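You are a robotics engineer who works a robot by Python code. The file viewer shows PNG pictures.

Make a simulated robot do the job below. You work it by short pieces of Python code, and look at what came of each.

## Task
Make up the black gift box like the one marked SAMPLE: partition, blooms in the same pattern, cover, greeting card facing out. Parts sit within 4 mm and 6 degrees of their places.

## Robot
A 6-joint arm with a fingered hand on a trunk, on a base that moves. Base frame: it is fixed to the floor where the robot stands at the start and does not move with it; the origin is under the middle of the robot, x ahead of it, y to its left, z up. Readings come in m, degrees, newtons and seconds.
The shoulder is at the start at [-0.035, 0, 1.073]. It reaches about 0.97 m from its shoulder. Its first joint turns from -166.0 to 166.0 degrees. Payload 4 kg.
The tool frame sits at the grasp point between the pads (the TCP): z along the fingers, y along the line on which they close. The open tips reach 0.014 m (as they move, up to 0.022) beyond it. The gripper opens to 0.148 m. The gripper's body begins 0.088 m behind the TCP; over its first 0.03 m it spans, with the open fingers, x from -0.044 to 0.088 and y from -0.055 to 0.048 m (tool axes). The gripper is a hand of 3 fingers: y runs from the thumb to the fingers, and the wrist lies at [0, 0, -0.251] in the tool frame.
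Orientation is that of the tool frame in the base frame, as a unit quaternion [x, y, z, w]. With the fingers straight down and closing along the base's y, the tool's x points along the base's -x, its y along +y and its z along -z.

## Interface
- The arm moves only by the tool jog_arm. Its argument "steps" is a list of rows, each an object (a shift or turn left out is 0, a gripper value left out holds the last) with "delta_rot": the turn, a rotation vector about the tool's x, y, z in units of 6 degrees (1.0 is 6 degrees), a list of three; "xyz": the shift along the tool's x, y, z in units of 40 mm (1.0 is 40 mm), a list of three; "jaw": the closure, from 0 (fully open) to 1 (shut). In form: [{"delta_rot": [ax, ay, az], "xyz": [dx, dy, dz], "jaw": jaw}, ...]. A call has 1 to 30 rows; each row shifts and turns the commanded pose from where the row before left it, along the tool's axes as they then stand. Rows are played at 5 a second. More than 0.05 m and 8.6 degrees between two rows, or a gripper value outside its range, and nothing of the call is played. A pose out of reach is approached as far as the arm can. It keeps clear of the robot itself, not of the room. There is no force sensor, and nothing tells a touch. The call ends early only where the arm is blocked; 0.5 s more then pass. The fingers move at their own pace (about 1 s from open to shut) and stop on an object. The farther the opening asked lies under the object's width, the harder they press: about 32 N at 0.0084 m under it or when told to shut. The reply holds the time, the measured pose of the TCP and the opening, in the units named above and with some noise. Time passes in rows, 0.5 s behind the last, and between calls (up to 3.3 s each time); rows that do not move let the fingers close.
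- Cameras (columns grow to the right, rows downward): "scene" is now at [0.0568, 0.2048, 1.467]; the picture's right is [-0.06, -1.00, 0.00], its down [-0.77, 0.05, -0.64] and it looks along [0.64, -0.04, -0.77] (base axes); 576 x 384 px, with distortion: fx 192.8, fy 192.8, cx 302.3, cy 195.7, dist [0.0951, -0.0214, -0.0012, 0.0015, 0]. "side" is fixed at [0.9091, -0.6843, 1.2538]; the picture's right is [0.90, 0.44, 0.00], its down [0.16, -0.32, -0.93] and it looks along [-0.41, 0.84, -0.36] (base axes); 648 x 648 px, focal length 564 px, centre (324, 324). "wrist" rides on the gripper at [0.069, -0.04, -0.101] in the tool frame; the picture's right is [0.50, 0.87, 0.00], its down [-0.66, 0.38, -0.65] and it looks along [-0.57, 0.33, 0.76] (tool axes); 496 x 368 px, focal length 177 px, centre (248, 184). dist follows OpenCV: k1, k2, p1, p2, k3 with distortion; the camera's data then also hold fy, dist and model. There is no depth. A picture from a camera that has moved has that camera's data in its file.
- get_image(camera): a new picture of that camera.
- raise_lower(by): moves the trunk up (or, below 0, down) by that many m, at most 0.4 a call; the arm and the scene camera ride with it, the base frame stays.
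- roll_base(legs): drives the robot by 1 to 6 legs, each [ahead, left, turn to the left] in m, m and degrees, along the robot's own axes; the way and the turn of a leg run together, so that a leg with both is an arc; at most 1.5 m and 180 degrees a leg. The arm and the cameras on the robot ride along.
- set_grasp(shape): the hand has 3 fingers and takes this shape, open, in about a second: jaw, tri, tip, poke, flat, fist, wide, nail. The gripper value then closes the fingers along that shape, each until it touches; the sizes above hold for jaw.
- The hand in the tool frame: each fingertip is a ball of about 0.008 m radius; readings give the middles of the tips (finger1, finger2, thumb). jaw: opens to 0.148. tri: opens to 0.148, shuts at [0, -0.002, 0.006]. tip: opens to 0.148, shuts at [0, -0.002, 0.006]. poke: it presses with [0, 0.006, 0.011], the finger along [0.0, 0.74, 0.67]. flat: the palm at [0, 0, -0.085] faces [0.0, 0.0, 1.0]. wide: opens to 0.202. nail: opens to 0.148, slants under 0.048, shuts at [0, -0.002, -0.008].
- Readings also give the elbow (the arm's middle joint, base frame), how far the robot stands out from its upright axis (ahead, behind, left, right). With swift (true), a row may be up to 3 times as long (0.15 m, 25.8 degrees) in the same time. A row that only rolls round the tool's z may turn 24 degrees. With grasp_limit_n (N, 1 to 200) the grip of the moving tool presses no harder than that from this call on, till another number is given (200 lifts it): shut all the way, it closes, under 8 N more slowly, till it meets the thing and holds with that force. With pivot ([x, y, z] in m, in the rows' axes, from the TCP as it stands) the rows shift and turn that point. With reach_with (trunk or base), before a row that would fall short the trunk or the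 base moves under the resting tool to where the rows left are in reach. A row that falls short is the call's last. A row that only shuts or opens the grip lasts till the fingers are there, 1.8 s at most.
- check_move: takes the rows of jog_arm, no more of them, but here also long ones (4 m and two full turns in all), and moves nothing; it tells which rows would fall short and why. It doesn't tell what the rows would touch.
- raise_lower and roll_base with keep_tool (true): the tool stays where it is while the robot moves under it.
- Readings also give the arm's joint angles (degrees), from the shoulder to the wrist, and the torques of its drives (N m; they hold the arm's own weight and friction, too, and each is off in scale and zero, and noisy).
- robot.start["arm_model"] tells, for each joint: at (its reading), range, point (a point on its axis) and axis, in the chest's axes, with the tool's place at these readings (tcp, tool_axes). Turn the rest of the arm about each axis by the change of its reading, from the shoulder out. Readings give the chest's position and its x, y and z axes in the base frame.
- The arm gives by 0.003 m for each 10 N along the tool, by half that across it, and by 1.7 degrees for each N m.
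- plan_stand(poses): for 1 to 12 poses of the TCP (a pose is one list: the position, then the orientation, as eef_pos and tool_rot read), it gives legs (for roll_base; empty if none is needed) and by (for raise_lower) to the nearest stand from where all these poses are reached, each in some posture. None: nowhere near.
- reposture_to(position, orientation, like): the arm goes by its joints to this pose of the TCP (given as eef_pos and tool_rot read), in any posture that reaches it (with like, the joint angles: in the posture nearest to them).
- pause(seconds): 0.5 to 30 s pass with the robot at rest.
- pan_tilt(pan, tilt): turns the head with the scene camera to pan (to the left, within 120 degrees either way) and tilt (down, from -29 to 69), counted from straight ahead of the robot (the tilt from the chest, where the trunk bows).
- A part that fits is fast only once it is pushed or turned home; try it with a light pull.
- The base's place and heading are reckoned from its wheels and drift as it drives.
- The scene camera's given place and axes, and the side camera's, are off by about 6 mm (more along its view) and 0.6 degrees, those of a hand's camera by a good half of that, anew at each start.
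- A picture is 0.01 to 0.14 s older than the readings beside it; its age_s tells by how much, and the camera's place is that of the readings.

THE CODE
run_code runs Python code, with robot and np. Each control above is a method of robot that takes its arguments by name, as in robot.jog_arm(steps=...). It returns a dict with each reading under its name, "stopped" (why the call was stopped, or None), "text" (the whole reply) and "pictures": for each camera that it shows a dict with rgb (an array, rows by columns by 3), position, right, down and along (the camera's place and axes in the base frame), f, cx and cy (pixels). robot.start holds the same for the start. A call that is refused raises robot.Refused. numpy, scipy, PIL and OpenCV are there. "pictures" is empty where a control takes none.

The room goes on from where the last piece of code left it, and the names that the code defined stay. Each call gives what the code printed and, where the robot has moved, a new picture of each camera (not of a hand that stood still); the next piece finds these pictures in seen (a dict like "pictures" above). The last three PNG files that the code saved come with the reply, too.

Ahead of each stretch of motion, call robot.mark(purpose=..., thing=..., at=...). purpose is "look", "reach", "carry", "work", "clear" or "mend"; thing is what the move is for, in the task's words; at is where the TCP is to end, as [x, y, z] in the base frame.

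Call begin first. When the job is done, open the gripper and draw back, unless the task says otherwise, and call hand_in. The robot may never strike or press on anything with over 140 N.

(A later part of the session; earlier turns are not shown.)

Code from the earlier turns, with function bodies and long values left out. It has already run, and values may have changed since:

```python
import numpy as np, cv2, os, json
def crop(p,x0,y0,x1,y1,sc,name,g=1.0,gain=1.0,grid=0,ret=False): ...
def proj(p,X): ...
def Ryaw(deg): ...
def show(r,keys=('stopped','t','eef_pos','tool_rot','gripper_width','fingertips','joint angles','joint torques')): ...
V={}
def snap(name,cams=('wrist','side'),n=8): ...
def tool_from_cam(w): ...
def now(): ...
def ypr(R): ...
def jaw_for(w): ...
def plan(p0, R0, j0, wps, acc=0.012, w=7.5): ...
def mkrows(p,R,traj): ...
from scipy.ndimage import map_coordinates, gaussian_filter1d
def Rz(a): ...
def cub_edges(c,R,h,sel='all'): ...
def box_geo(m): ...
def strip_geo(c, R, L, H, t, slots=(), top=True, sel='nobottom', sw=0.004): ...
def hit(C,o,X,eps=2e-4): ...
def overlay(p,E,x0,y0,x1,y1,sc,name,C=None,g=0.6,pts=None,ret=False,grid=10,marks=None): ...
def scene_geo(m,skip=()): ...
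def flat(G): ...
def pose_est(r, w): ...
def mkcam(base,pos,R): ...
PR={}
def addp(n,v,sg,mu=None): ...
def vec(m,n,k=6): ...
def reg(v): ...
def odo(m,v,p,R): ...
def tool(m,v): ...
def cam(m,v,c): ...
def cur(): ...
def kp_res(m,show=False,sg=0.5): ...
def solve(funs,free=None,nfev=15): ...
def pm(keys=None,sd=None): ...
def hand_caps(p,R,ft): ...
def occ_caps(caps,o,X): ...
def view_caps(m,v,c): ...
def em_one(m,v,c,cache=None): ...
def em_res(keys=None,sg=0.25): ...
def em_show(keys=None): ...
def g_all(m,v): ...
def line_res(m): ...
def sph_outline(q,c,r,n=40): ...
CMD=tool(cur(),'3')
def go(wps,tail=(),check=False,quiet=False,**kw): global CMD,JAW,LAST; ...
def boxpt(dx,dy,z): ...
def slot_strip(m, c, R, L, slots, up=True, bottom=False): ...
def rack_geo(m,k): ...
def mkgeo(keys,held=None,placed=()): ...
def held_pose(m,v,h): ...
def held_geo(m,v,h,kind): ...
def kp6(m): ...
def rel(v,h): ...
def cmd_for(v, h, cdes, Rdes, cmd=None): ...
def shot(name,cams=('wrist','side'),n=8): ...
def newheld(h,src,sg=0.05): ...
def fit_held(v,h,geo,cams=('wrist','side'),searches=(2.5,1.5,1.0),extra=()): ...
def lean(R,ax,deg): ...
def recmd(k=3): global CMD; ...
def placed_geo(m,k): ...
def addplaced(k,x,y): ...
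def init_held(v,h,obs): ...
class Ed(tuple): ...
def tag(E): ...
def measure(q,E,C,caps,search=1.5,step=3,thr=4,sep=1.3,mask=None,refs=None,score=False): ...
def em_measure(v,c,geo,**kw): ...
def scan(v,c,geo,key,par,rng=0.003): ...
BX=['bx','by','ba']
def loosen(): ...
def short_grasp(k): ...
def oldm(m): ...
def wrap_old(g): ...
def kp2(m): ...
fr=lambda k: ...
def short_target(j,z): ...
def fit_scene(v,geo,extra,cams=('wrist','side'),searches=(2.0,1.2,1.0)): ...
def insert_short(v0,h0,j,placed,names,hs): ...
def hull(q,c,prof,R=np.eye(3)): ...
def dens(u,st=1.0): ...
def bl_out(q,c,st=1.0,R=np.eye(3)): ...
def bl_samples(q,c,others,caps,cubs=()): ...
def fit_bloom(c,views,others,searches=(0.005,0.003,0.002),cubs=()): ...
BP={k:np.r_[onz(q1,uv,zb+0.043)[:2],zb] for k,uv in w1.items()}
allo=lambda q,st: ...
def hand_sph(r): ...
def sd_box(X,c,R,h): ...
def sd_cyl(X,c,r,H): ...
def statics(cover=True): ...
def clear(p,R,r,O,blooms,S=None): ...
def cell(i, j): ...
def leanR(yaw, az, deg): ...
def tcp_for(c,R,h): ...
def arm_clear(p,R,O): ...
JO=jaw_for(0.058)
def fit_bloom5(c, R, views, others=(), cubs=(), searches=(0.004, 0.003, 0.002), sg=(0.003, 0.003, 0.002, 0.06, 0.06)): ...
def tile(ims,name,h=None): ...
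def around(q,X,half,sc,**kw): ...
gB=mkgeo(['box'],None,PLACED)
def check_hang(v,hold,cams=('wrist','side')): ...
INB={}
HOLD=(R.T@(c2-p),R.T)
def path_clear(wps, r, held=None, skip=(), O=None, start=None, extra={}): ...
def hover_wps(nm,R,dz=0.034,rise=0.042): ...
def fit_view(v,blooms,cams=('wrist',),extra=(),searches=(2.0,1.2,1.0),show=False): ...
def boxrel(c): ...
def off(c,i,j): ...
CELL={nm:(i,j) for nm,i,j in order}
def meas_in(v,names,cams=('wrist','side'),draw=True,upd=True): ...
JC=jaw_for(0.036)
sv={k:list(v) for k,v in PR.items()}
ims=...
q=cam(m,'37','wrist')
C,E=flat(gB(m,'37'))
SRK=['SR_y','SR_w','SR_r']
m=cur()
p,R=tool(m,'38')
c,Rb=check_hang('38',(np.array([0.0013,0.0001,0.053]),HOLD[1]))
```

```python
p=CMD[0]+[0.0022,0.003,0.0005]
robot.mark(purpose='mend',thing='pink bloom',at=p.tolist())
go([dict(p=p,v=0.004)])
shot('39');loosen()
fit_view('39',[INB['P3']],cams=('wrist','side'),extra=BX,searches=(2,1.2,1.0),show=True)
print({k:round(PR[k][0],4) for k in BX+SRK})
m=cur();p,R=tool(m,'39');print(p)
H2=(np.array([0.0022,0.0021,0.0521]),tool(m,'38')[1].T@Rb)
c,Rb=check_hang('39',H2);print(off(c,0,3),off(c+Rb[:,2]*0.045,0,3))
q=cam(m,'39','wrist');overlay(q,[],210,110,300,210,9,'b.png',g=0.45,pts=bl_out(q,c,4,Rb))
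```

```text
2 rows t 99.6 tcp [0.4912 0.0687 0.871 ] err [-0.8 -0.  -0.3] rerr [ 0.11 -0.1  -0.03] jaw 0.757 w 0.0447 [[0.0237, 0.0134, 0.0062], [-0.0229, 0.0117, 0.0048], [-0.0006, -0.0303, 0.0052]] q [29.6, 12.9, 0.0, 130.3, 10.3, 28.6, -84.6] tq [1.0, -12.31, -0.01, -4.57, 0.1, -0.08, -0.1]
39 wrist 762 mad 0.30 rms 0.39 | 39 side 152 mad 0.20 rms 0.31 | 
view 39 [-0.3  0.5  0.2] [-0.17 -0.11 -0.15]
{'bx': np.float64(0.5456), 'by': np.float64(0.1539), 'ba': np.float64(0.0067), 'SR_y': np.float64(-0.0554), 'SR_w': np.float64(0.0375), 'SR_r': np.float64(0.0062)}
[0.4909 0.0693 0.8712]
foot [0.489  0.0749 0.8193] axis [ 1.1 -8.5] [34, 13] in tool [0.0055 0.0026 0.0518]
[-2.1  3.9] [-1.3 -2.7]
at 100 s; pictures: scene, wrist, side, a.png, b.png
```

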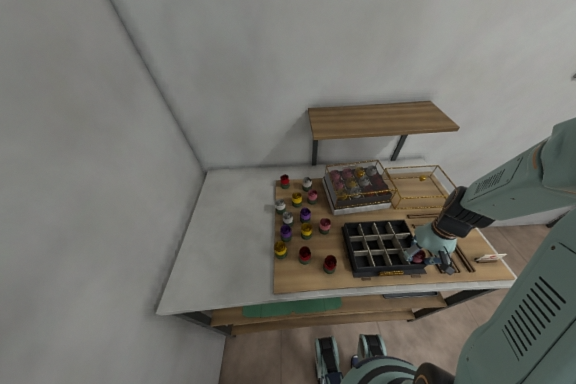

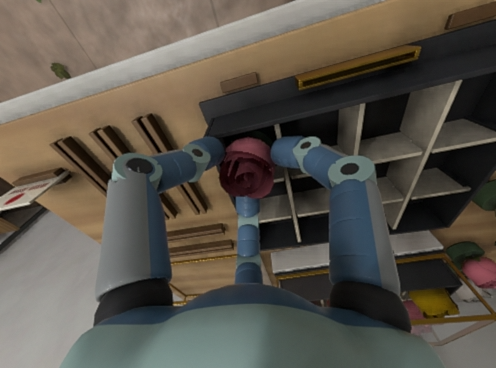

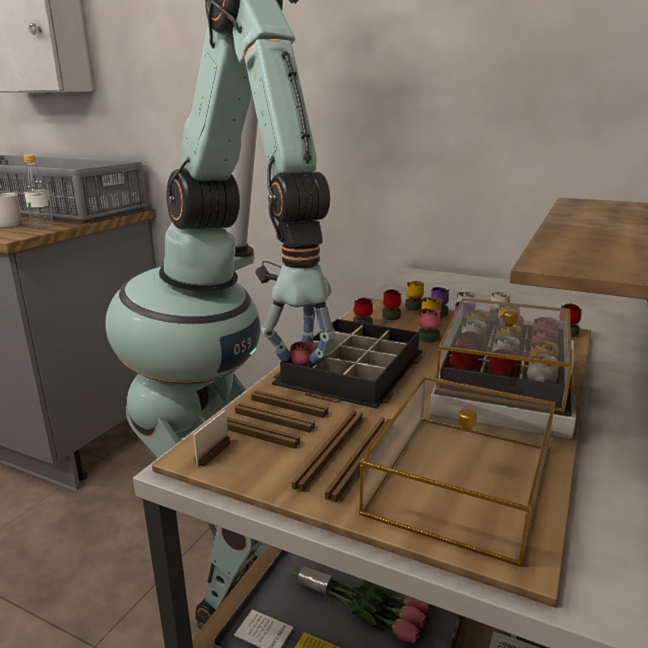

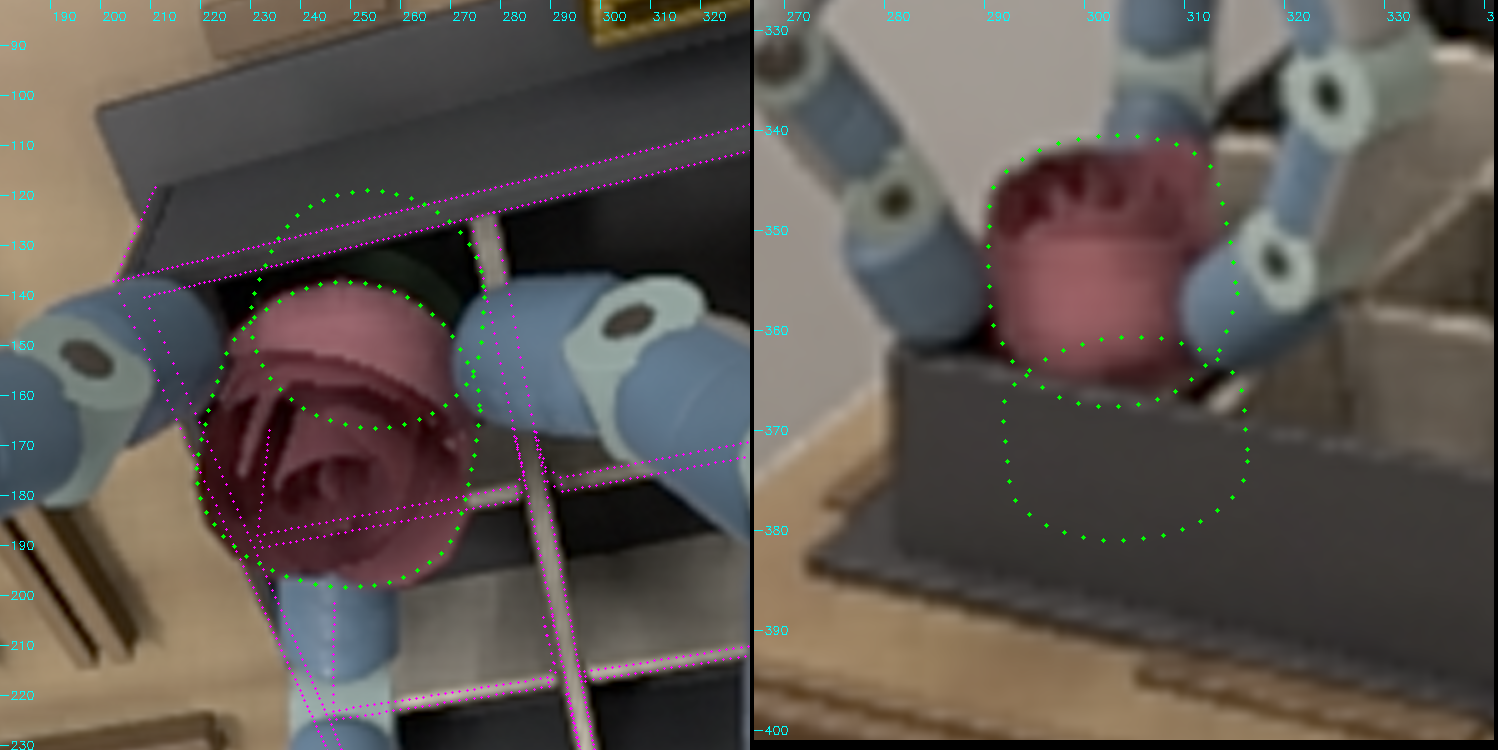

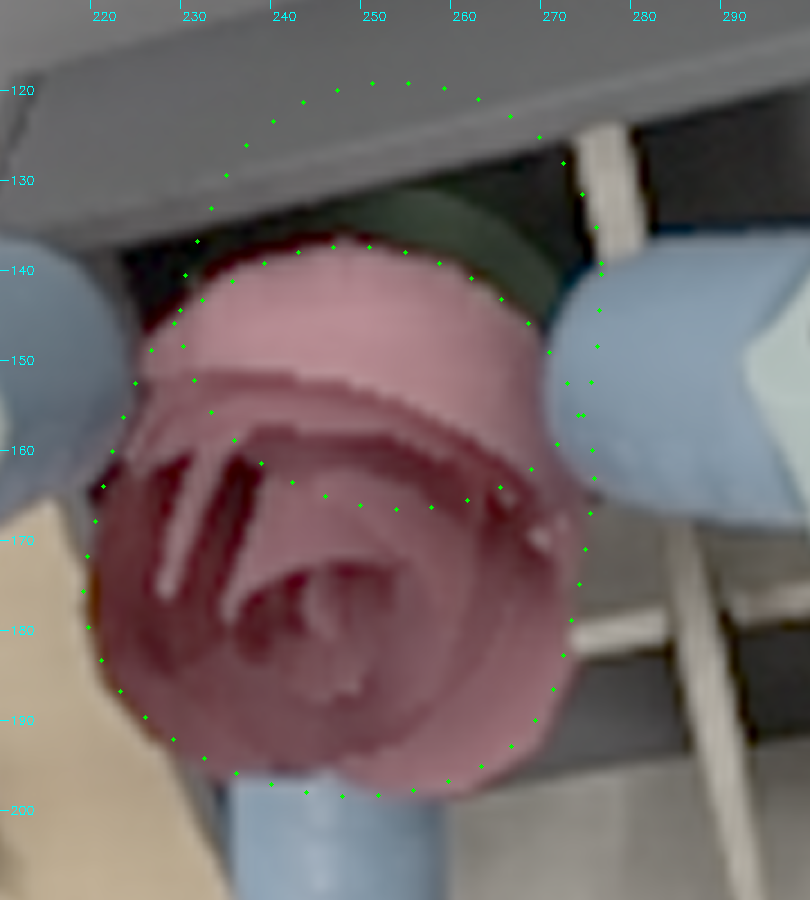

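```python
m=cur();ims=[]
t=np.linspace(0,2*np.pi,60,endpoint=False)
for v,ft in(('34',(0.0013,0.0001,0.0505)),('35',(0.0013,0.0001,0.0505)),('39',(0.0013,0.0001,0.0515))):
    q=cam(m,v,'wrist');p,R=tool(m,v);c=p+R@ft
    X=c+np.c_[0.0195*np.cos(t),0.0195*np.sin(t),np.full(60,0.016)]
    ims.append(overlay(q,[],220,115,285,175,8,'',g=0.45,pts=proj(q,X),ret=True));print(v,off(c,0,3))
tile(ims,'b.png')
```

```text
34 [-3.8 -2.4]
35 [-1.5 -4.6]
39 [-0.9 -0.8]
at 100 s; pictures: b.png
```

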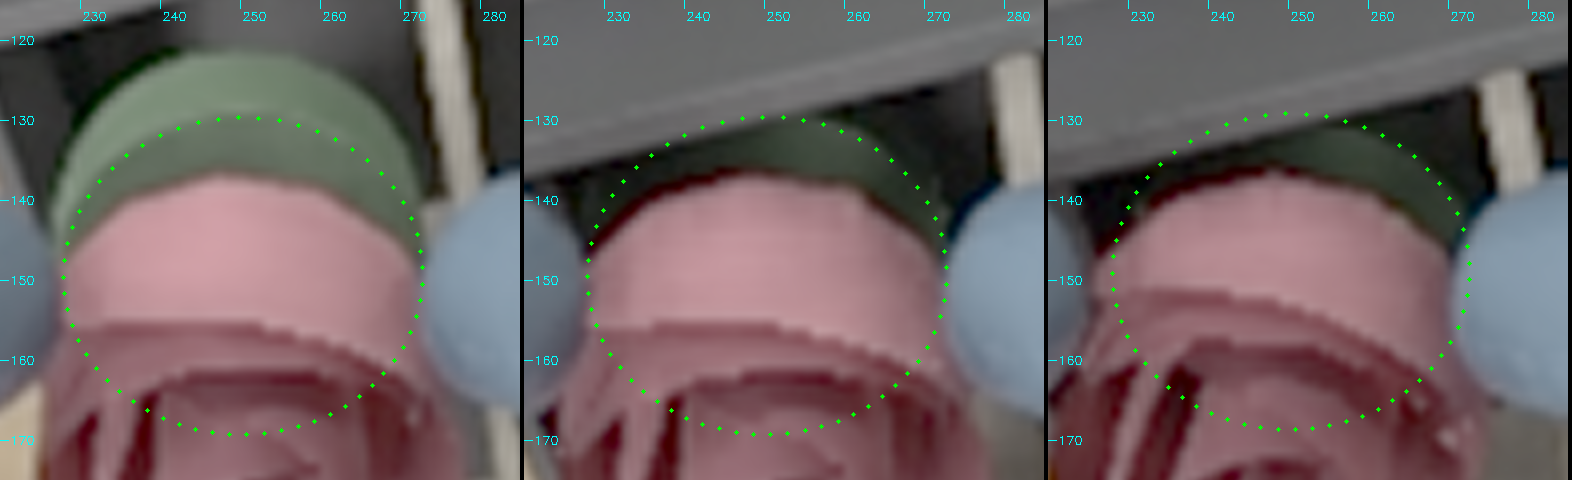

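```python
robot.mark(purpose='clear',thing='pink bloom',at=CMD[0].tolist())
go([],tail=[JO])
shot('40');loosen();INB['P3']=cell(0,3)
fit_view('40',[INB['P3']],cams=('wrist','side'),extra=BX,searches=(2,1.2,1.0),show=True)
print({k:round(PR[k][0],4) for k in BX+SRK});print(tool(cur(),'40')[0])
meas_in('40',['P3'])
```

```text
1 rows t 100.7 tcp [0.4912 0.0687 0.8709] err [-0.8 -0.1 -0.4] rerr [ 0.13 -0.12 -0.01] jaw 0.608 w 0.0578 [[0.0322, 0.0175, 0.0062], [-0.0319, 0.0179, 0.0058], [-0.0003, -0.0358, 0.0063]] q [29.6, 12.9, 0.0, 130.3, 10.4, 28.6, -84.7] tq [1.28, -12.66, -0.18, -4.07, 0.02, -0.02, 0.05]
40 wrist 784 mad 0.29 rms 0.43 | 40 side 139 mad 0.21 rms 0.30 | 
view 40 [-0.3  0.5  0.1] [-0.14 -0.07 -0.12]
{'bx': np.float64(0.5456), 'by': np.float64(0.1539), 'ba': np.float64(0.0069), 'SR_y': np.float64(-0.0554), 'SR_w': np.float64(0.0375), 'SR_r': np.float64(0.0062)}
[0.4909 0.0692 0.871 ]
P3 [0.4943 0.0741 0.8158] 73 0.4 off [3.1 3.1]
at 101 s; pictures: scene, wrist, side, a.png
```

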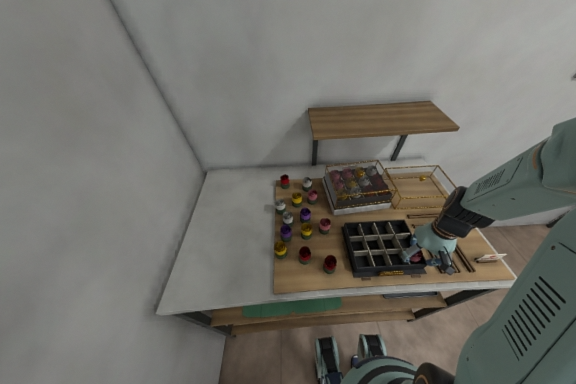

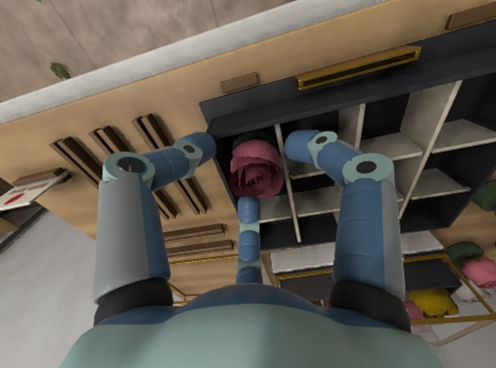

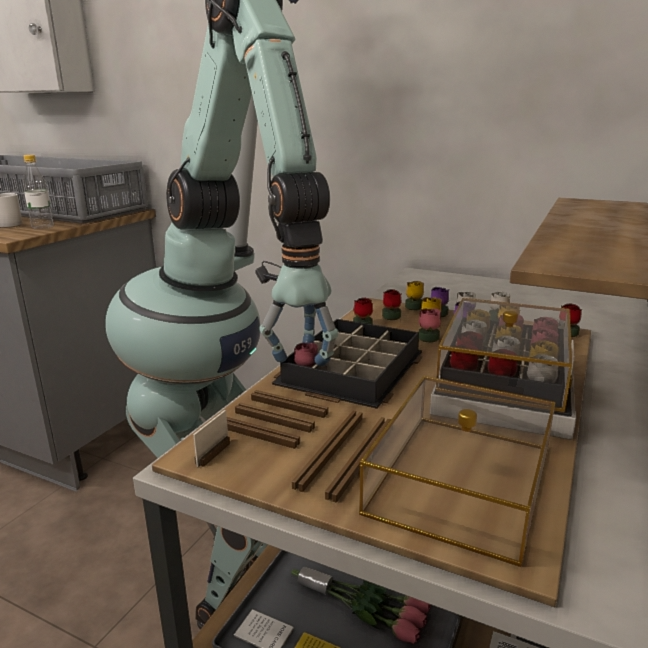

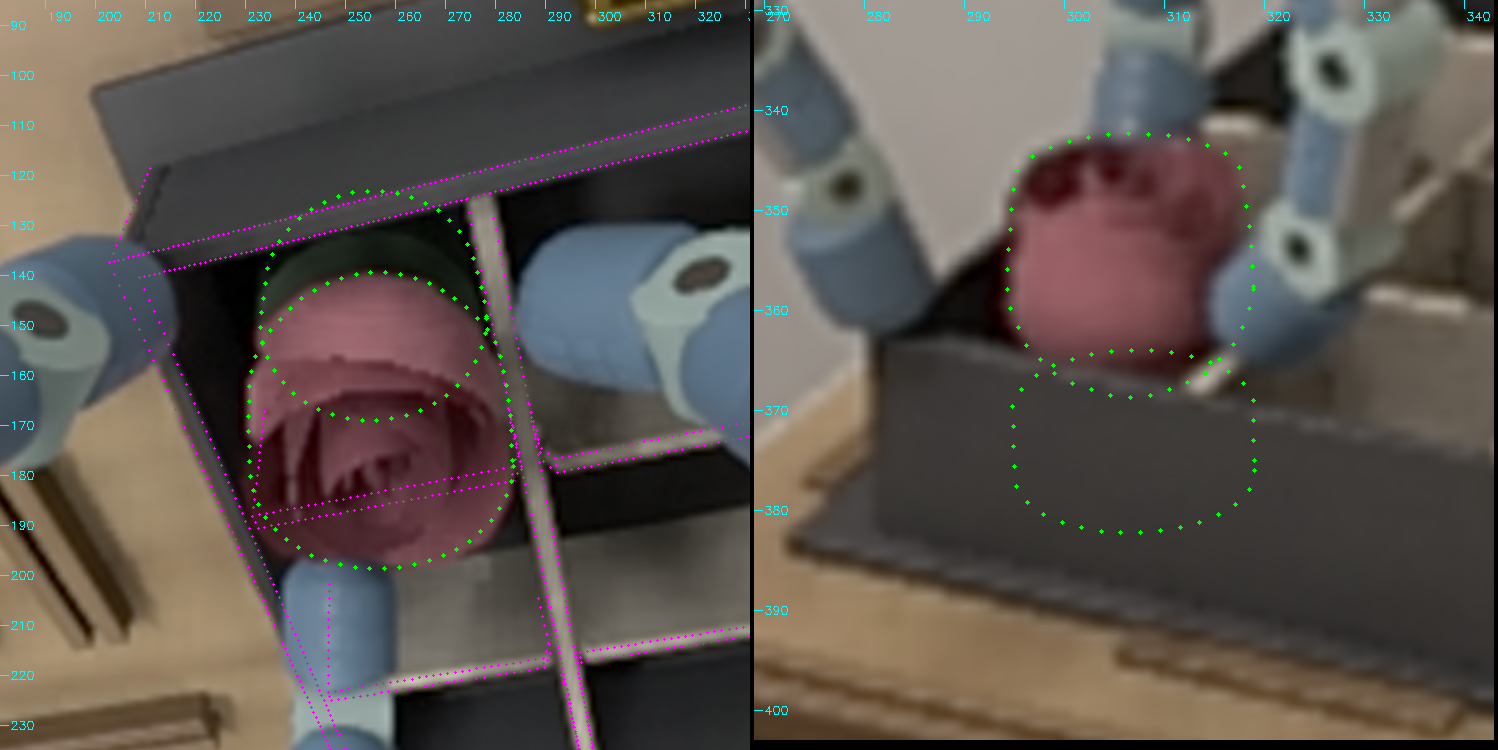

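```python
p=CMD[0]+[0.0034,0.0047,0.0]
robot.mark(purpose='mend',thing='pink bloom',at=p.tolist())
go([dict(p=p,v=0.004)],tail=[JC],grasp_limit_n=4)
shot('41');loosen()
fit_view('41',[INB['P3']],cams=('wrist','side'),extra=BX,searches=(2,1.2,1.0),show=True)
print({k:round(PR[k][0],4) for k in BX+SRK});print(tool(cur(),'41')[0])
meas_in('41',['P3'])
```

```text
3 rows t 102.8 tcp [0.4944 0.0728 0.8702] err [-1.  -0.7 -1.1] rerr [ 0.17 -0.09  0.  ] jaw 0.757 w 0.0394 [[0.0241, 0.0142, 0.0049], [-0.0226, 0.0131, 0.0067], [0.0003, -0.0267, 0.0063]] q [28.7, 12.9, 0.0, 130.2, 10.1, 28.7, -83.6] tq [1.01, -12.56, -0.26, -4.3, 0.06, 0.02, 0.01]
41 wrist 841 mad 0.29 rms 0.45 | 41 side 150 mad 0.22 rms 0.34 | 
view 41 [-0.1  0.4  0.7] [-0.13 -0.05 -0.15]
{'bx': np.float64(0.5456), 'by': np.float64(0.1538), 'ba': np.float64(0.0072), 'SR_y': np.float64(-0.0554), 'SR_w': np.float64(0.0375), 'SR_r': np.float64(0.0062)}
[0.4943 0.0732 0.8708]
P3 [0.493  0.0741 0.8158] 54 0.31 off [1.8 3.2]
at 103 s; pictures: scene, wrist, side, a.png
```

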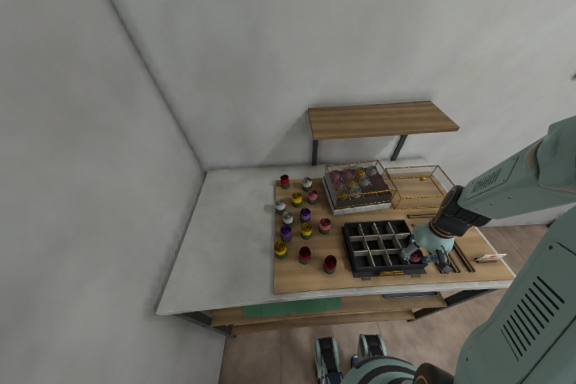

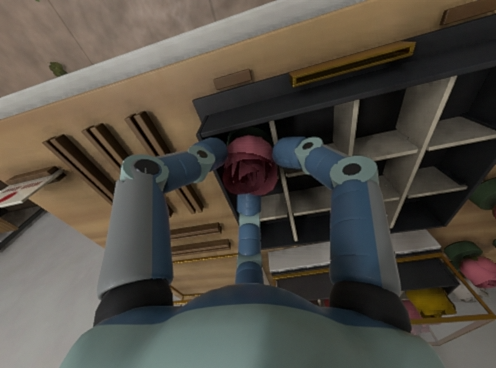

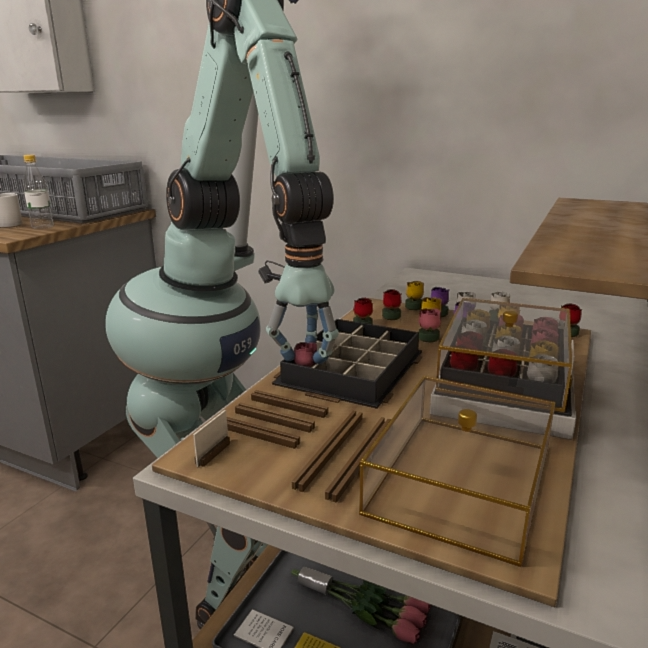

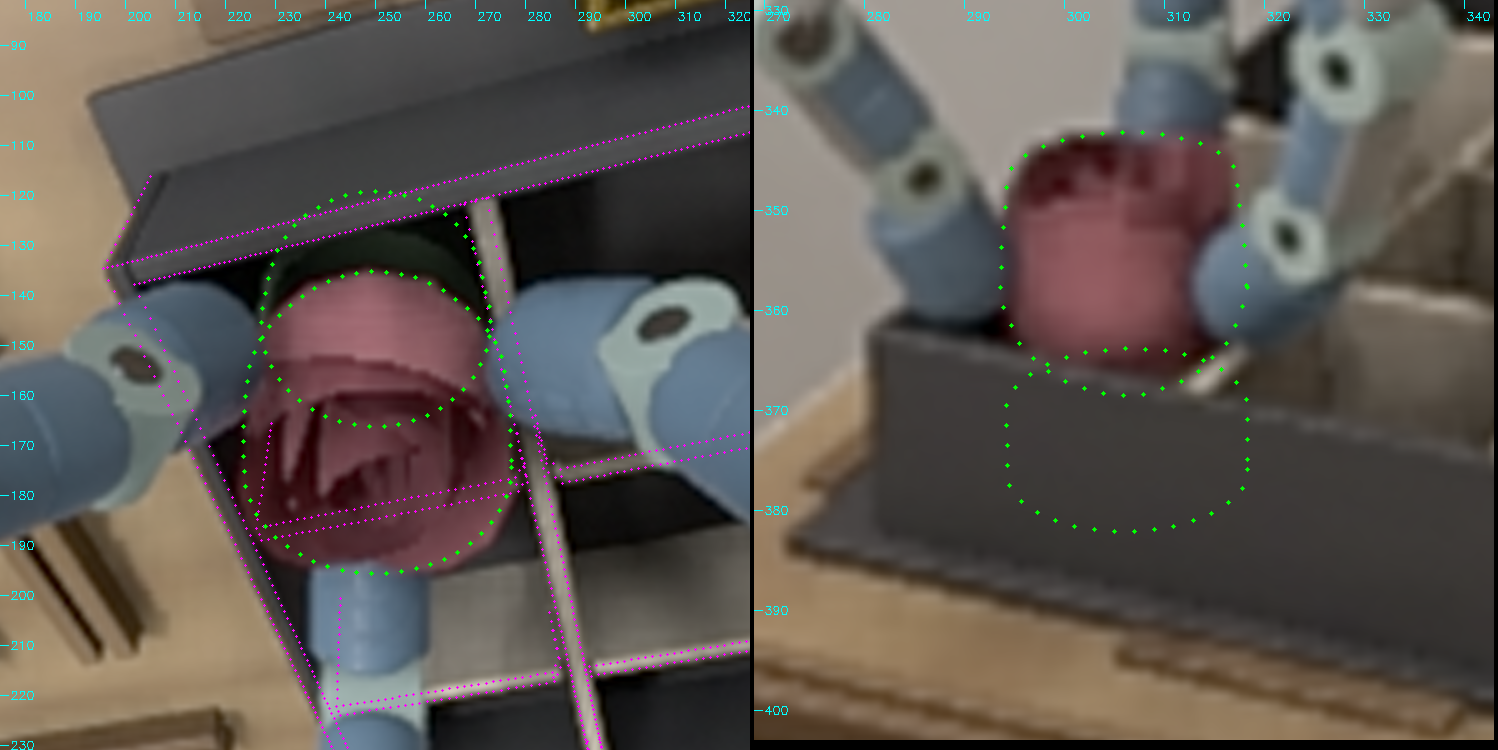

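```python
p=CMD[0]+[-0.0016,-0.0027,0.0]
robot.mark(purpose='mend',thing='pink bloom',at=p.tolist())
go([dict(p=p,v=0.002)],grasp_limit_n=2)
def chk(v,names,fit=True,extra=BX):
    shot(v);loosen()
    fit_view(v,list(INB.values()),cams=('wrist','side'),extra=extra,searches=(2,1.2,1.0),show=True)
    print({k:round(float(PR[k][0]),4) for k in extra},'tcp',tool(cur(),v)[0])
    meas_in(v,names)
chk('42',['P3'])
if np.linalg.norm(off(INB['P3'],0,3))<1.8:
    robot.mark(purpose='clear',thing='pink bloom',at=CMD[0].tolist())
    go([],tail=[JO]);chk('43',['P3'])
```

```text
2 rows t 103.7 tcp [0.4932 0.0709 0.8708] err [-0.5  0.1 -0.5] rerr [ 0.17 -0.11 -0.02] jaw 0.757 w 0.0407 [[0.0241, 0.0142, 0.0049], [-0.0226, 0.0131, 0.0067], [0.0001, -0.0266, 0.005]] q [29.1, 12.9, 0.0, 130.2, 10.2, 28.7, -84.0] tq [0.76, -12.86, -0.01, -4.3, -0.03, 0.01, 0.05]
42 wrist 821 mad 0.32 rms 0.44 | 42 side 151 mad 0.21 rms 0.31 | 
view 42 [-0.2  0.3  0.1] [-0.14 -0.04 -0.16]
{'bx': 0.5456, 'by': 0.1538, 'ba': 0.0072} tcp [0.4931 0.0712 0.8709]
P3 [0.4927 0.0742 0.8158] 46 0.42 off [1.5 3.3]
at 104 s; pictures: scene, wrist, side, a.png
```

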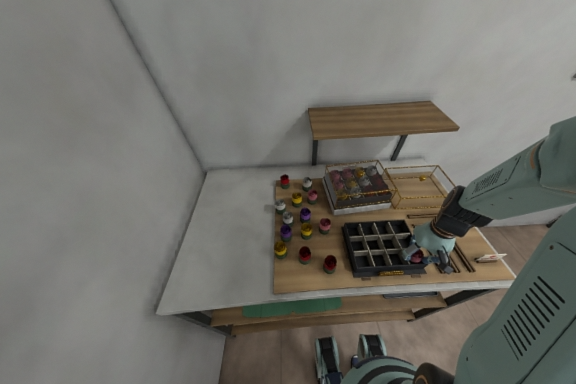

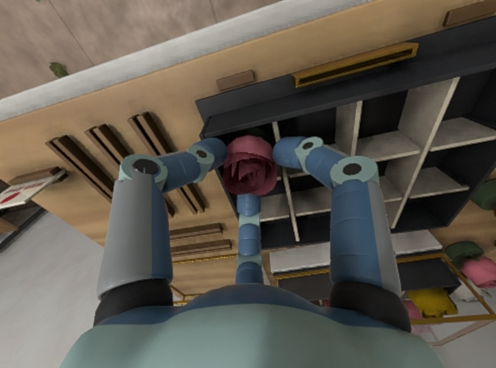

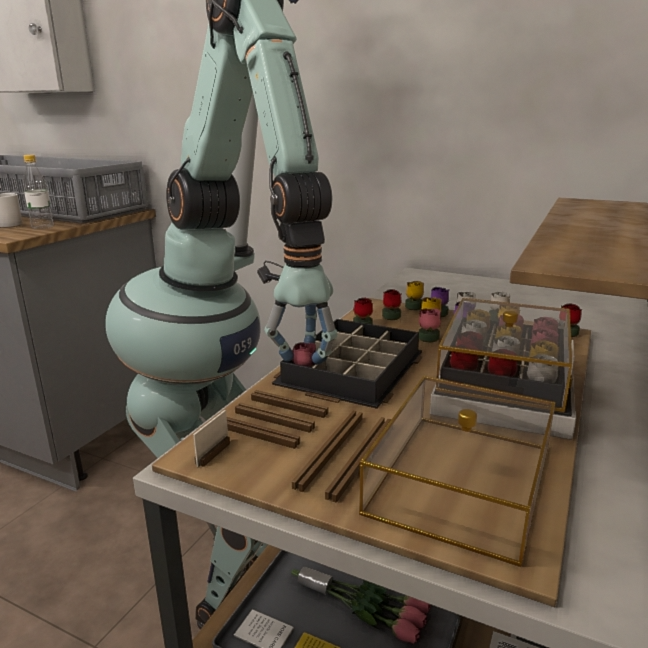

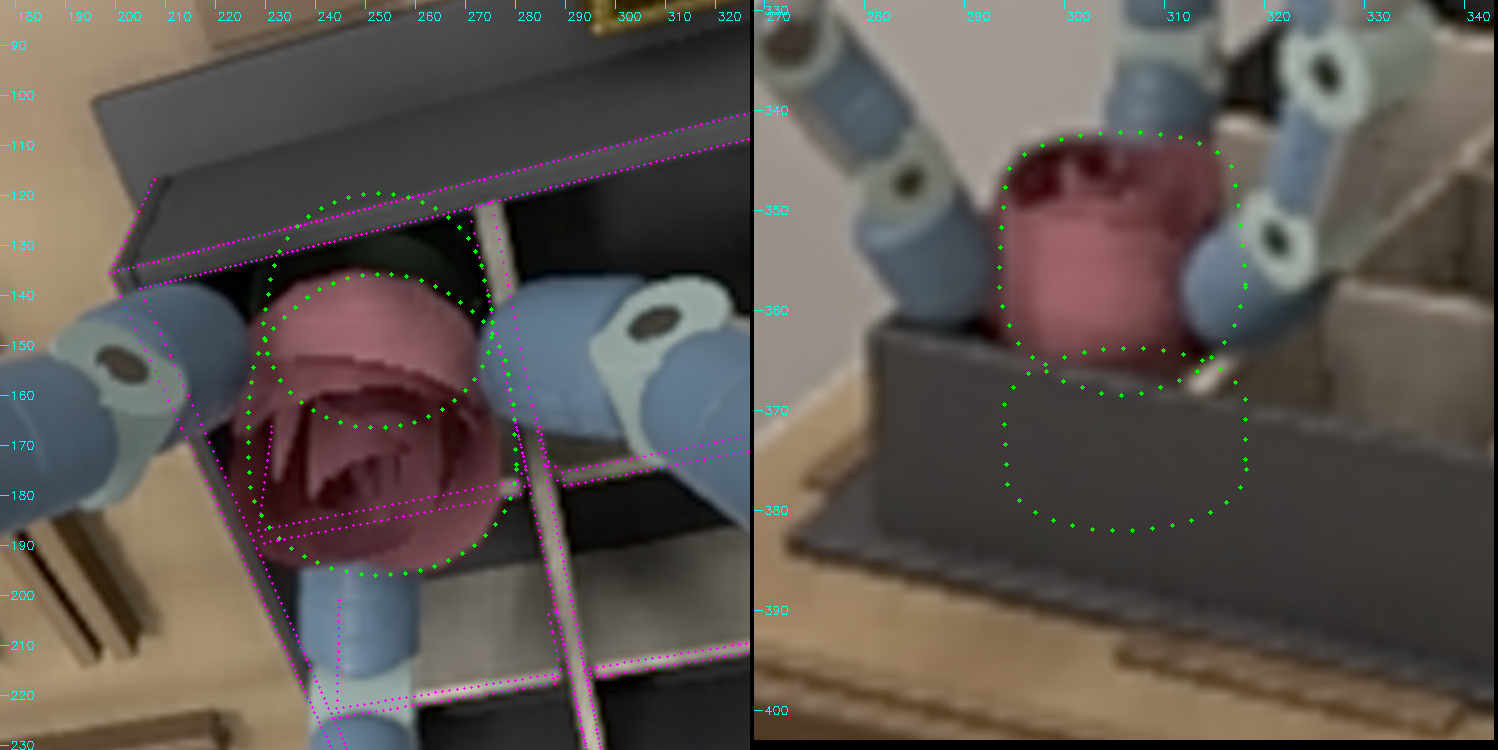

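```python
def bl_score(c,views,others,cubs):
    s=0;n=0
    for q,caps in views:
        if (c+[0,0,.03]-q['position'])@q['along']<0.05: continue
        o=bl_samples(q,c,others,caps,cubs)
        if not o: continue
        U=np.array([x[1] for x in o]);N=np.array([x[2] for x in o]);w=np.array([x[3] for x in o])
        g=lambda P:np.stack([map_coordinates(q['rgb'][...,k],[P[:,1]-.5,P[:,0]-.5],order=1,mode='nearest') for k in range(3)],1)
        d=g(U+0.7*N)-g(U-0.7*N);gr=np.linalg.norm(d,axis=1)+2*np.linalg.norm(d-d.mean(1,keepdims=True),axis=1)
        s+=(np.sqrt(gr)*w).sum();n+=w.sum()
    return s/max(n,1)
def best_bloom(c0,views,others,cubs,rad=0.005,st=0.00125):
    g=np.arange(-rad,rad+1e-9,st);P=[c0+[a,b,0] for a in g for b in g if np.hypot(a,b)<=rad*1.15]
    S=[bl_score(c,views,others,cubs) for c in P];c=P[int(np.argmax(S))]
    return fit_bloom(c,views,others,cubs=cubs,searches=(0.002,0.0015))
def meas_in(v,names,cams=('wrist','side'),draw=True,upd=True,rad=0.005):
    m=cur();vs=[(cam(m,v,cn),view_caps(m,v,cn)) for cn in cams];cubs=flat(gB(m,v))[0];res={}
    for nm in names:
        oth=[b for k,b in {**INB,**BP}.items() if k!=nm and np.linalg.norm(b-INB[nm])<0.13]
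        c,n,e=best_bloom(INB[nm],vs,oth,cubs,rad);print(nm,c,n,round(e,2),'off',off(c,*CELL[nm]));res[nm]=c
        if upd: INB[nm]=c
    if draw:
        C,E=flat(gB(m,v));c=res[names[-1]];pts=lambda q,s:np.concatenate([bl_out(q,res[k],s) for k in names])
        tile([around(vs[0][0],c+[0,0,.03],75,5,pts=pts(vs[0][0],3),E=E,C=C)]+[around(q,c+[0,0,.02],37,10,pts=pts(q,2)) for q,_ in vs[1:]],'a.png')
meas_in('42',['P3'],draw=False)
if np.linalg.norm(off(INB['P3'],0,3))<2:
    robot.mark(purpose='clear',thing='pink bloom',at=CMD[0].tolist())
    go([],tail=[JO]);chk('43',['P3'])
```

```text
P3 [0.4929 0.075  0.8158] 37 0.25 off [1.7 4.1]
at 104 s; pictures: none, as the robot has not moved
```

```python
from scipy.optimize import minimize
from scipy.ndimage import gaussian_filter
def Fmap(q,col):
    key='F'+col
    im=np.asarray(q['rgb'],float);r,g,b=im[...,0],im[...,1],im[...,2];s=r+g+b+30
    if col in'PR': F=np.clip((r+b-2*g)/s/(0.16 if col=='P' else 0.4),0,1)
    elif col=='Y': F=np.clip(((g-b)/s-0.11)/0.17,0,1)
    elif col=='G': F=np.clip((2*g-r-b)/s/0.14,0,1)*np.clip(((g-r)/s+0.02)/0.04,0,1)
    else: F=np.clip((s/3-60)/60,0,1)*np.clip(1.3-abs((r-b)/s-0.012)/0.05,0,1)
    return gaussian_filter(F,0.6)
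def col_bloom(c0,col,views,others,cubs,rad=0.005,base=True):
    c0=np.array(c0,float);Fs=[(Fmap(q,col),Fmap(q,'G')) for q,_ in views]
    def setup(c):
        G=[]
        for (q,caps),(F,FG) in zip(views,Fs):
            dep=(c+[0,0,.03]-q['position'])@q['along']
            if dep<0.05: continue
            o=bl_samples(q,c,others,caps,cubs)
            if not base: o=[x for x in o if x[3]<1]
            if not o: continue
            dX,U,N,w=[np.array([x[k] for x in o]) for k in range(4)];isb=w==1
            cen=np.where(isb[:,None],proj(q,c+[0,0,0.009]),proj(q,c+[0,0,0.042]));N=N*np.sign(((U-cen)*N).sum(1))[:,None]
            G.append((q,F,FG,dX,N,w,isb))
        return G
    def sc(x,G):
        c=np.r_[x*1e-3,c0[2]];s=0
        for q,F,FG,dX,N,w,isb in G:
            U=proj(q,c+dX)-0.5
            for d in(0.7,1.5):
                for sg in(-1,1):
                    P=U+sg*d*N;v=np.where(isb,map_coordinates(FG,[P[:,1],P[:,0]],order=1,mode='nearest'),map_coordinates(F,[P[:,1],P[:,0]],order=1,mode='nearest'));s+=sg*(v*w).sum()
        return s
    G=setup(c0);g=np.arange(-rad,rad+1e-9,0.001)*1e3;P=[c0[:2]*1e3+[a,b] for a in g for b in g];x=P[int(np.argmin([sc(p,G) for p in P]))]
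    for it in range(2):
        G=setup(np.r_[x*1e-3,c0[2]]);so=minimize(sc,x,args=(G,),method='Nelder-Mead',options=dict(xatol=0.03,fatol=1e-3,initial_simplex=[x,x+[.7,0],x+[0,.7]]));x=so.x
    n=sum(len(g[3]) for g in G)
    return np.r_[x*1e-3,c0[2]],n,-so.fun/max(sum(g[5].sum() for g in G),1)/2
def meas_in(v,names,cams=('wrist','side'),draw=True,upd=True,rad=0.005):
    m=cur();vs=[(cam(m,v,cn),view_caps(m,v,cn)) for cn in cams];cubs=flat(gB(m,v))[0];res={}
    for nm in names:
        oth=[b for k,b in {**INB,**BP}.items() if k!=nm and np.linalg.norm(b-INB[nm])<0.13]
        c,n,e=col_bloom(INB[nm],nm[0],vs,oth,cubs,rad,base=False);print(v,nm,c,n,round(e,2),'off',off(c,*CELL[nm]));res[nm]=c
        if upd: INB[nm]=c
    if draw:
        C,E=flat(gB(m,v));c=res[names[-1]];pts=lambda q,s:np.concatenate([bl_out(q,res[k],s) for k in names])
        tile([around(vs[0][0],c+[0,0,.03],75,5,pts=pts(vs[0][0],3),E=E,C=C)]+[around(q,c+[0,0,.02],37,10,pts=pts(q,2)) for q,_ in vs[1:]],'a.png')
INB['P3']=cell(0,3)
for v in('40','41','42'):
    meas_in(v,['P3'],cams=('wrist',),upd=False,draw=False);meas_in(v,['P3'],upd=False)
```

```text
40 P3 [0.4935 0.0729 0.8158] 40 0.5 off [2.3 2. ]
40 P3 [0.4934 0.0728 0.8158] 63 0.51 off [2.2 2. ]
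41 P3 [0.4918 0.0736 0.8158] 30 0.45 off [0.6 2.8]
41 P3 [0.4918 0.0736 0.8158] 48 0.5 off [0.6 2.7]
42 P3 [0.4903 0.0712 0.8158] 29 0.46 off [-0.9  0.4]
42 P3 [0.4903 0.0712 0.8158] 45 0.5 off [-0.9  0.3]
at 104 s; pictures: a.png
```

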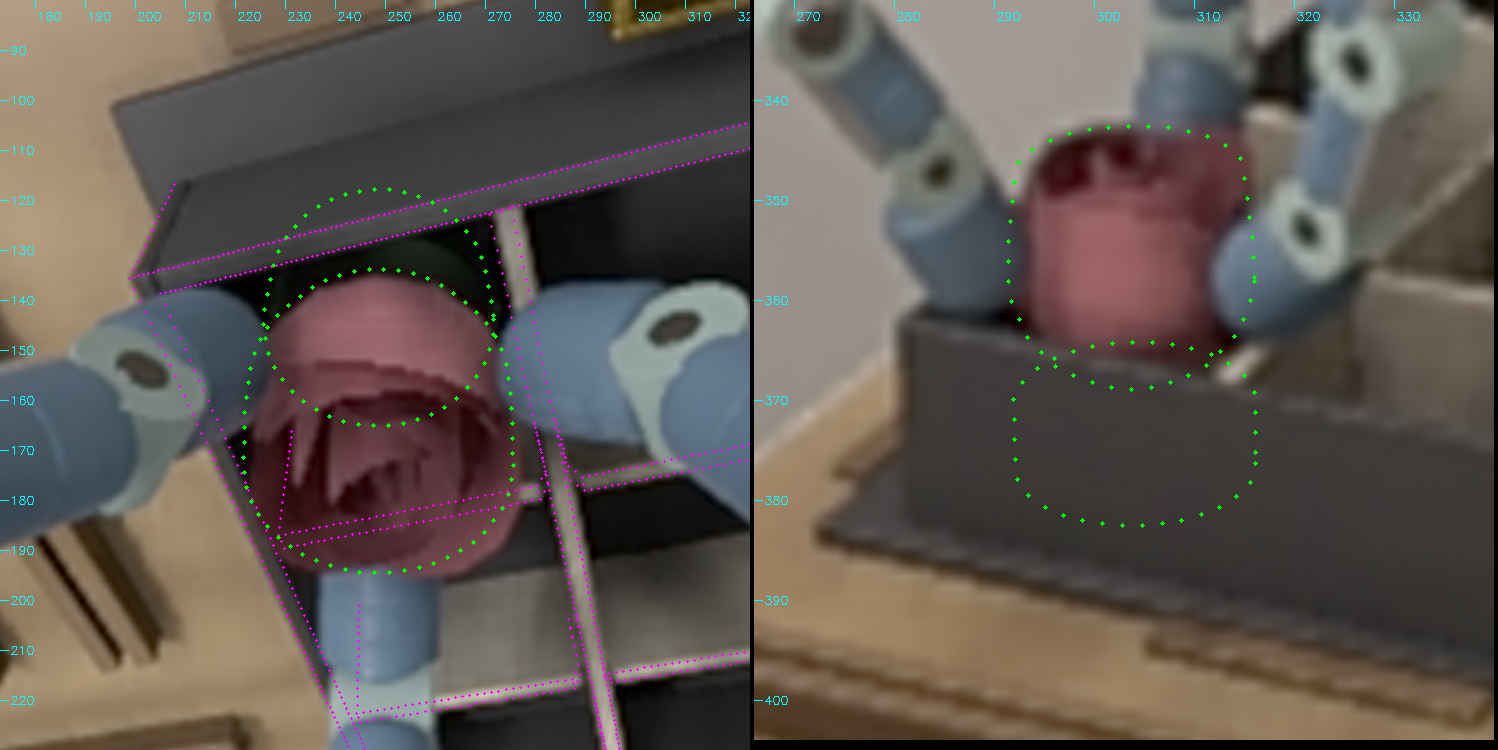

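```python
def meas_in(v,names,cams=('wrist','side'),draw=True,upd=True,rad=0.005):
    m=cur();vs=[(cam(m,v,cn),view_caps(m,v,cn)) for cn in cams];cubs=flat(gB(m,v))[0];res={}
    for nm in names:
        oth=[b for k,b in {**INB,**BP}.items() if k!=nm and np.linalg.norm(b-INB[nm])<0.13]
        c0,n0,e0=col_bloom(INB[nm],nm[0],vs,oth,cubs,rad,base=False)
        c,n,e=fit_bloom(c0,vs,oth,cubs=cubs,searches=(0.0015,0.0015,0.0012));print(v,nm,'colour',off(c0,*CELL[nm]),round(e0,2),'edge',off(c,*CELL[nm]),n,round(e,2));res[nm]=c
        if upd: INB[nm]=c
    if draw:
        C,E=flat(gB(m,v));c=res[names[-1]];pts=lambda q,s:np.concatenate([bl_out(q,res[k],s) for k in names])
        tile([around(vs[0][0],c+[0,0,.03],75,5,pts=pts(vs[0][0],3),E=E,C=C)]+[around(q,c+[0,0,.02],37,10,pts=pts(q,2)) for q,_ in vs[1:]],'a.png')
robot.mark(purpose='clear',thing='pink bloom',at=CMD[0].tolist())
go([],tail=[JO]);chk('43',['P3'])
```

```text
1 rows t 104.8 tcp [0.4932 0.0709 0.8708] err [-0.5  0.1 -0.5] rerr [ 0.17 -0.11 -0.02] jaw 0.608 w 0.0575 [[0.0316, 0.018, 0.006], [-0.0318, 0.0186, 0.0061], [-0.0004, -0.0367, 0.0057]] q [29.1, 12.9, 0.0, 130.2, 10.2, 28.7, -84.0] tq [1.08, -12.58, -0.03, -4.27, -0.04, 0.02, -0.03]
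43 wrist 796 mad 0.29 rms 0.43 | 43 side 135 mad 0.21 rms 0.30 | 
view 43 [-0.1  0.5  0.1] [-0.14 -0.04 -0.12]
{'bx': 0.5456, 'by': 0.1538, 'ba': 0.0069} tcp [0.4931 0.0713 0.8709]
43 P3 colour [-1.1  1.2] 0.49 edge [0.4 1.2] 65 0.3
at 105 s; pictures: scene, wrist, side, a.png
```

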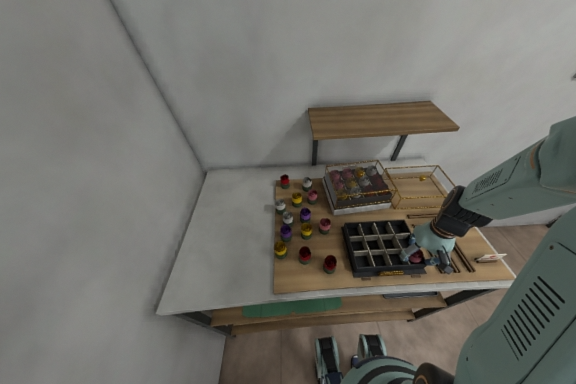

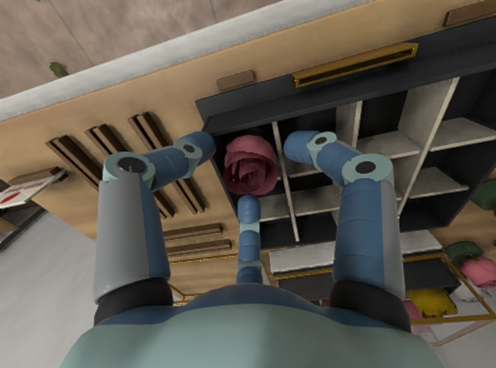

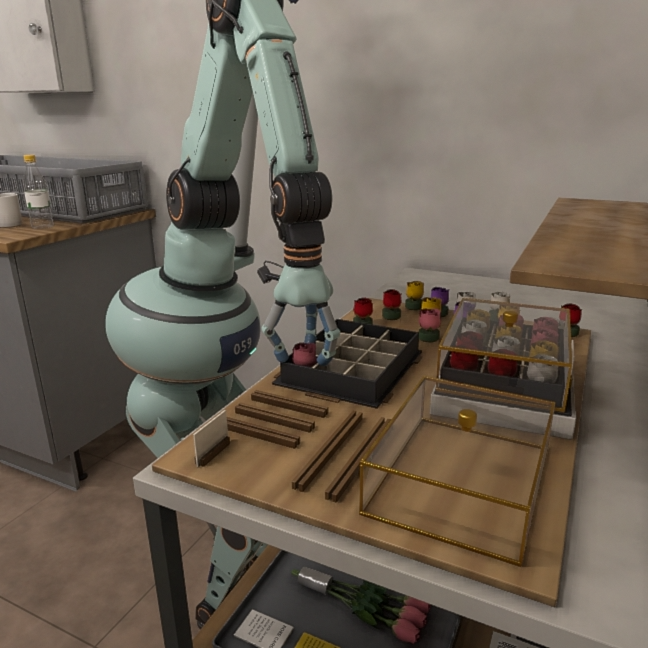

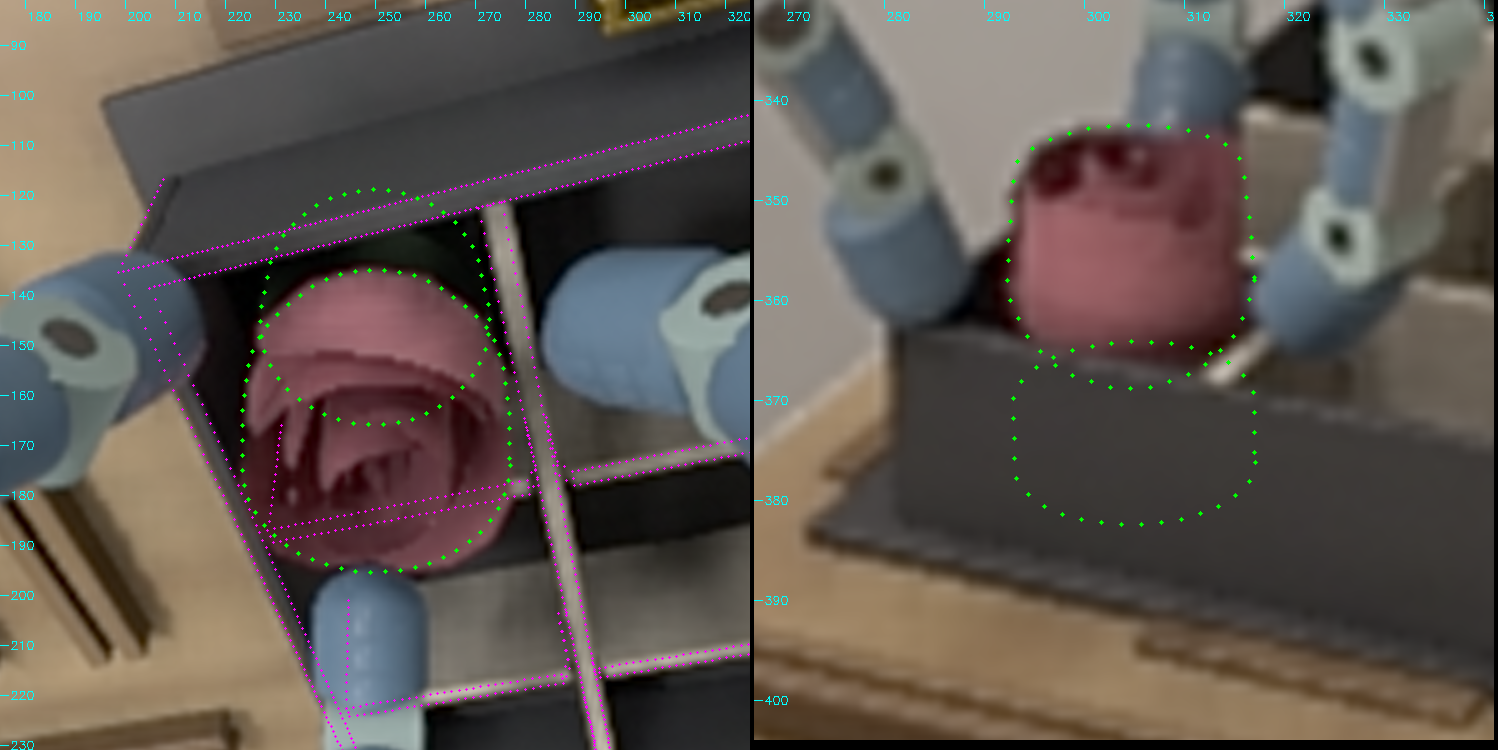

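```python
HG=0.049;CT=np.array([0.0014,0,0.006])
def grasp_p(c,R,h=HG): return c+[0,0,h]-R@CT
def cell(i,j): return boxpt((i-1)*0.055,(1.5-j)*0.055,0.8158)
NAME={'P':'pink bloom','Y':'yellow bloom','W':'white bloom','R':'red bloom'}
VN=[43]
def nv(): VN[0]+=1;return str(VN[0])
def hover_wps(nm,R,dz=0.030,rise=0.036):
    g=grasp_p(BP[nm],R);h=g-R[:,2]*dz
    return [dict(p=CMD[0]+[0,0,rise],v=0.02,b=0.012),dict(p=h+[0,0,0.018],R=R,v=0.045,b=0.012),dict(p=h,v=0.02)]
def look_bloom(nm,v,also=()):
    m=cur();vs=[(cam(m,v,cn),view_caps(m,v,cn)) for cn in('wrist','side')]
    for k in [*also,nm]:
        oth=[b for kk,b in {**INB,**BP}.items() if kk!=k]
        c,n,e=fit_bloom(BP[k],vs[:1],oth,searches=(0.004,0.002,0.0015));print(k,c,np.round((c-BP[k])*1e3,1),n,round(e,2))
        if k==nm: cn_=c
    pts=lambda q,s:np.concatenate([bl_out(q,cn_,s)]+[bl_out(q,BP[k],s) for k in also])
    tile([around(vs[0][0],cn_+[0,0,.03],85,4.5,pts=pts(vs[0][0],3)),around(vs[1][0],cn_+[0,0,.03],38,10,pts=bl_out(vs[1][0],cn_,2))],'a.png')
    return cn_
def approach(nm,R,wps=None,also=(),minc=0.002,last=None):
    w=wps or hover_wps(nm,R);pc=path_clear(w,0.037);print(pc)
    if pc[1][0]<minc: raise RuntimeError('tight')
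    robot.mark(purpose='reach',thing=NAME[nm[0]],at=grasp_p(BP[nm],R).tolist())
    go(w);v=nv();shot(v);return look_bloom(nm,v,also)
R=Ryaw(-80);print(path_clear(hover_wps('P1',R),0.037))
cP=approach('P1',R,also=('Y2','V2'),minc=0.001)
```

```text
(12, (np.float64(0.0033), 'wall3', 0), (9, None, None))
(12, (np.float64(0.0033), 'wall3', 0), (9, None, None))
12 rows t 107.7 tcp [0.6279 0.3377 0.8945] err [-0.2 -1.6 -0.7] rerr [ 0.01  0.07 -0.16] jaw 0.608 w 0.0578 [[0.0316, 0.018, 0.006], [-0.0318, 0.0186, 0.0061], [-0.0004, -0.0367, 0.0057]] q [-12.1, 19.5, 0.0, 110.2, -3.2, 40.9, 4.2] tq [-0.05, -16.21, 0.0, -4.95, 0.14, -0.12, -0.09]
Y2 [0.613  0.412  0.8103] [2.1 0.8 0. ] 44 0.4
V2 [0.6792 0.4095 0.8103] [-0.5 -0.1  0. ] 45 0.19
P1 [0.6275 0.3405 0.8103] [-0.3 -0.2  0. ] 59 0.24
at 108 s; pictures: scene, wrist, side, a.png
```

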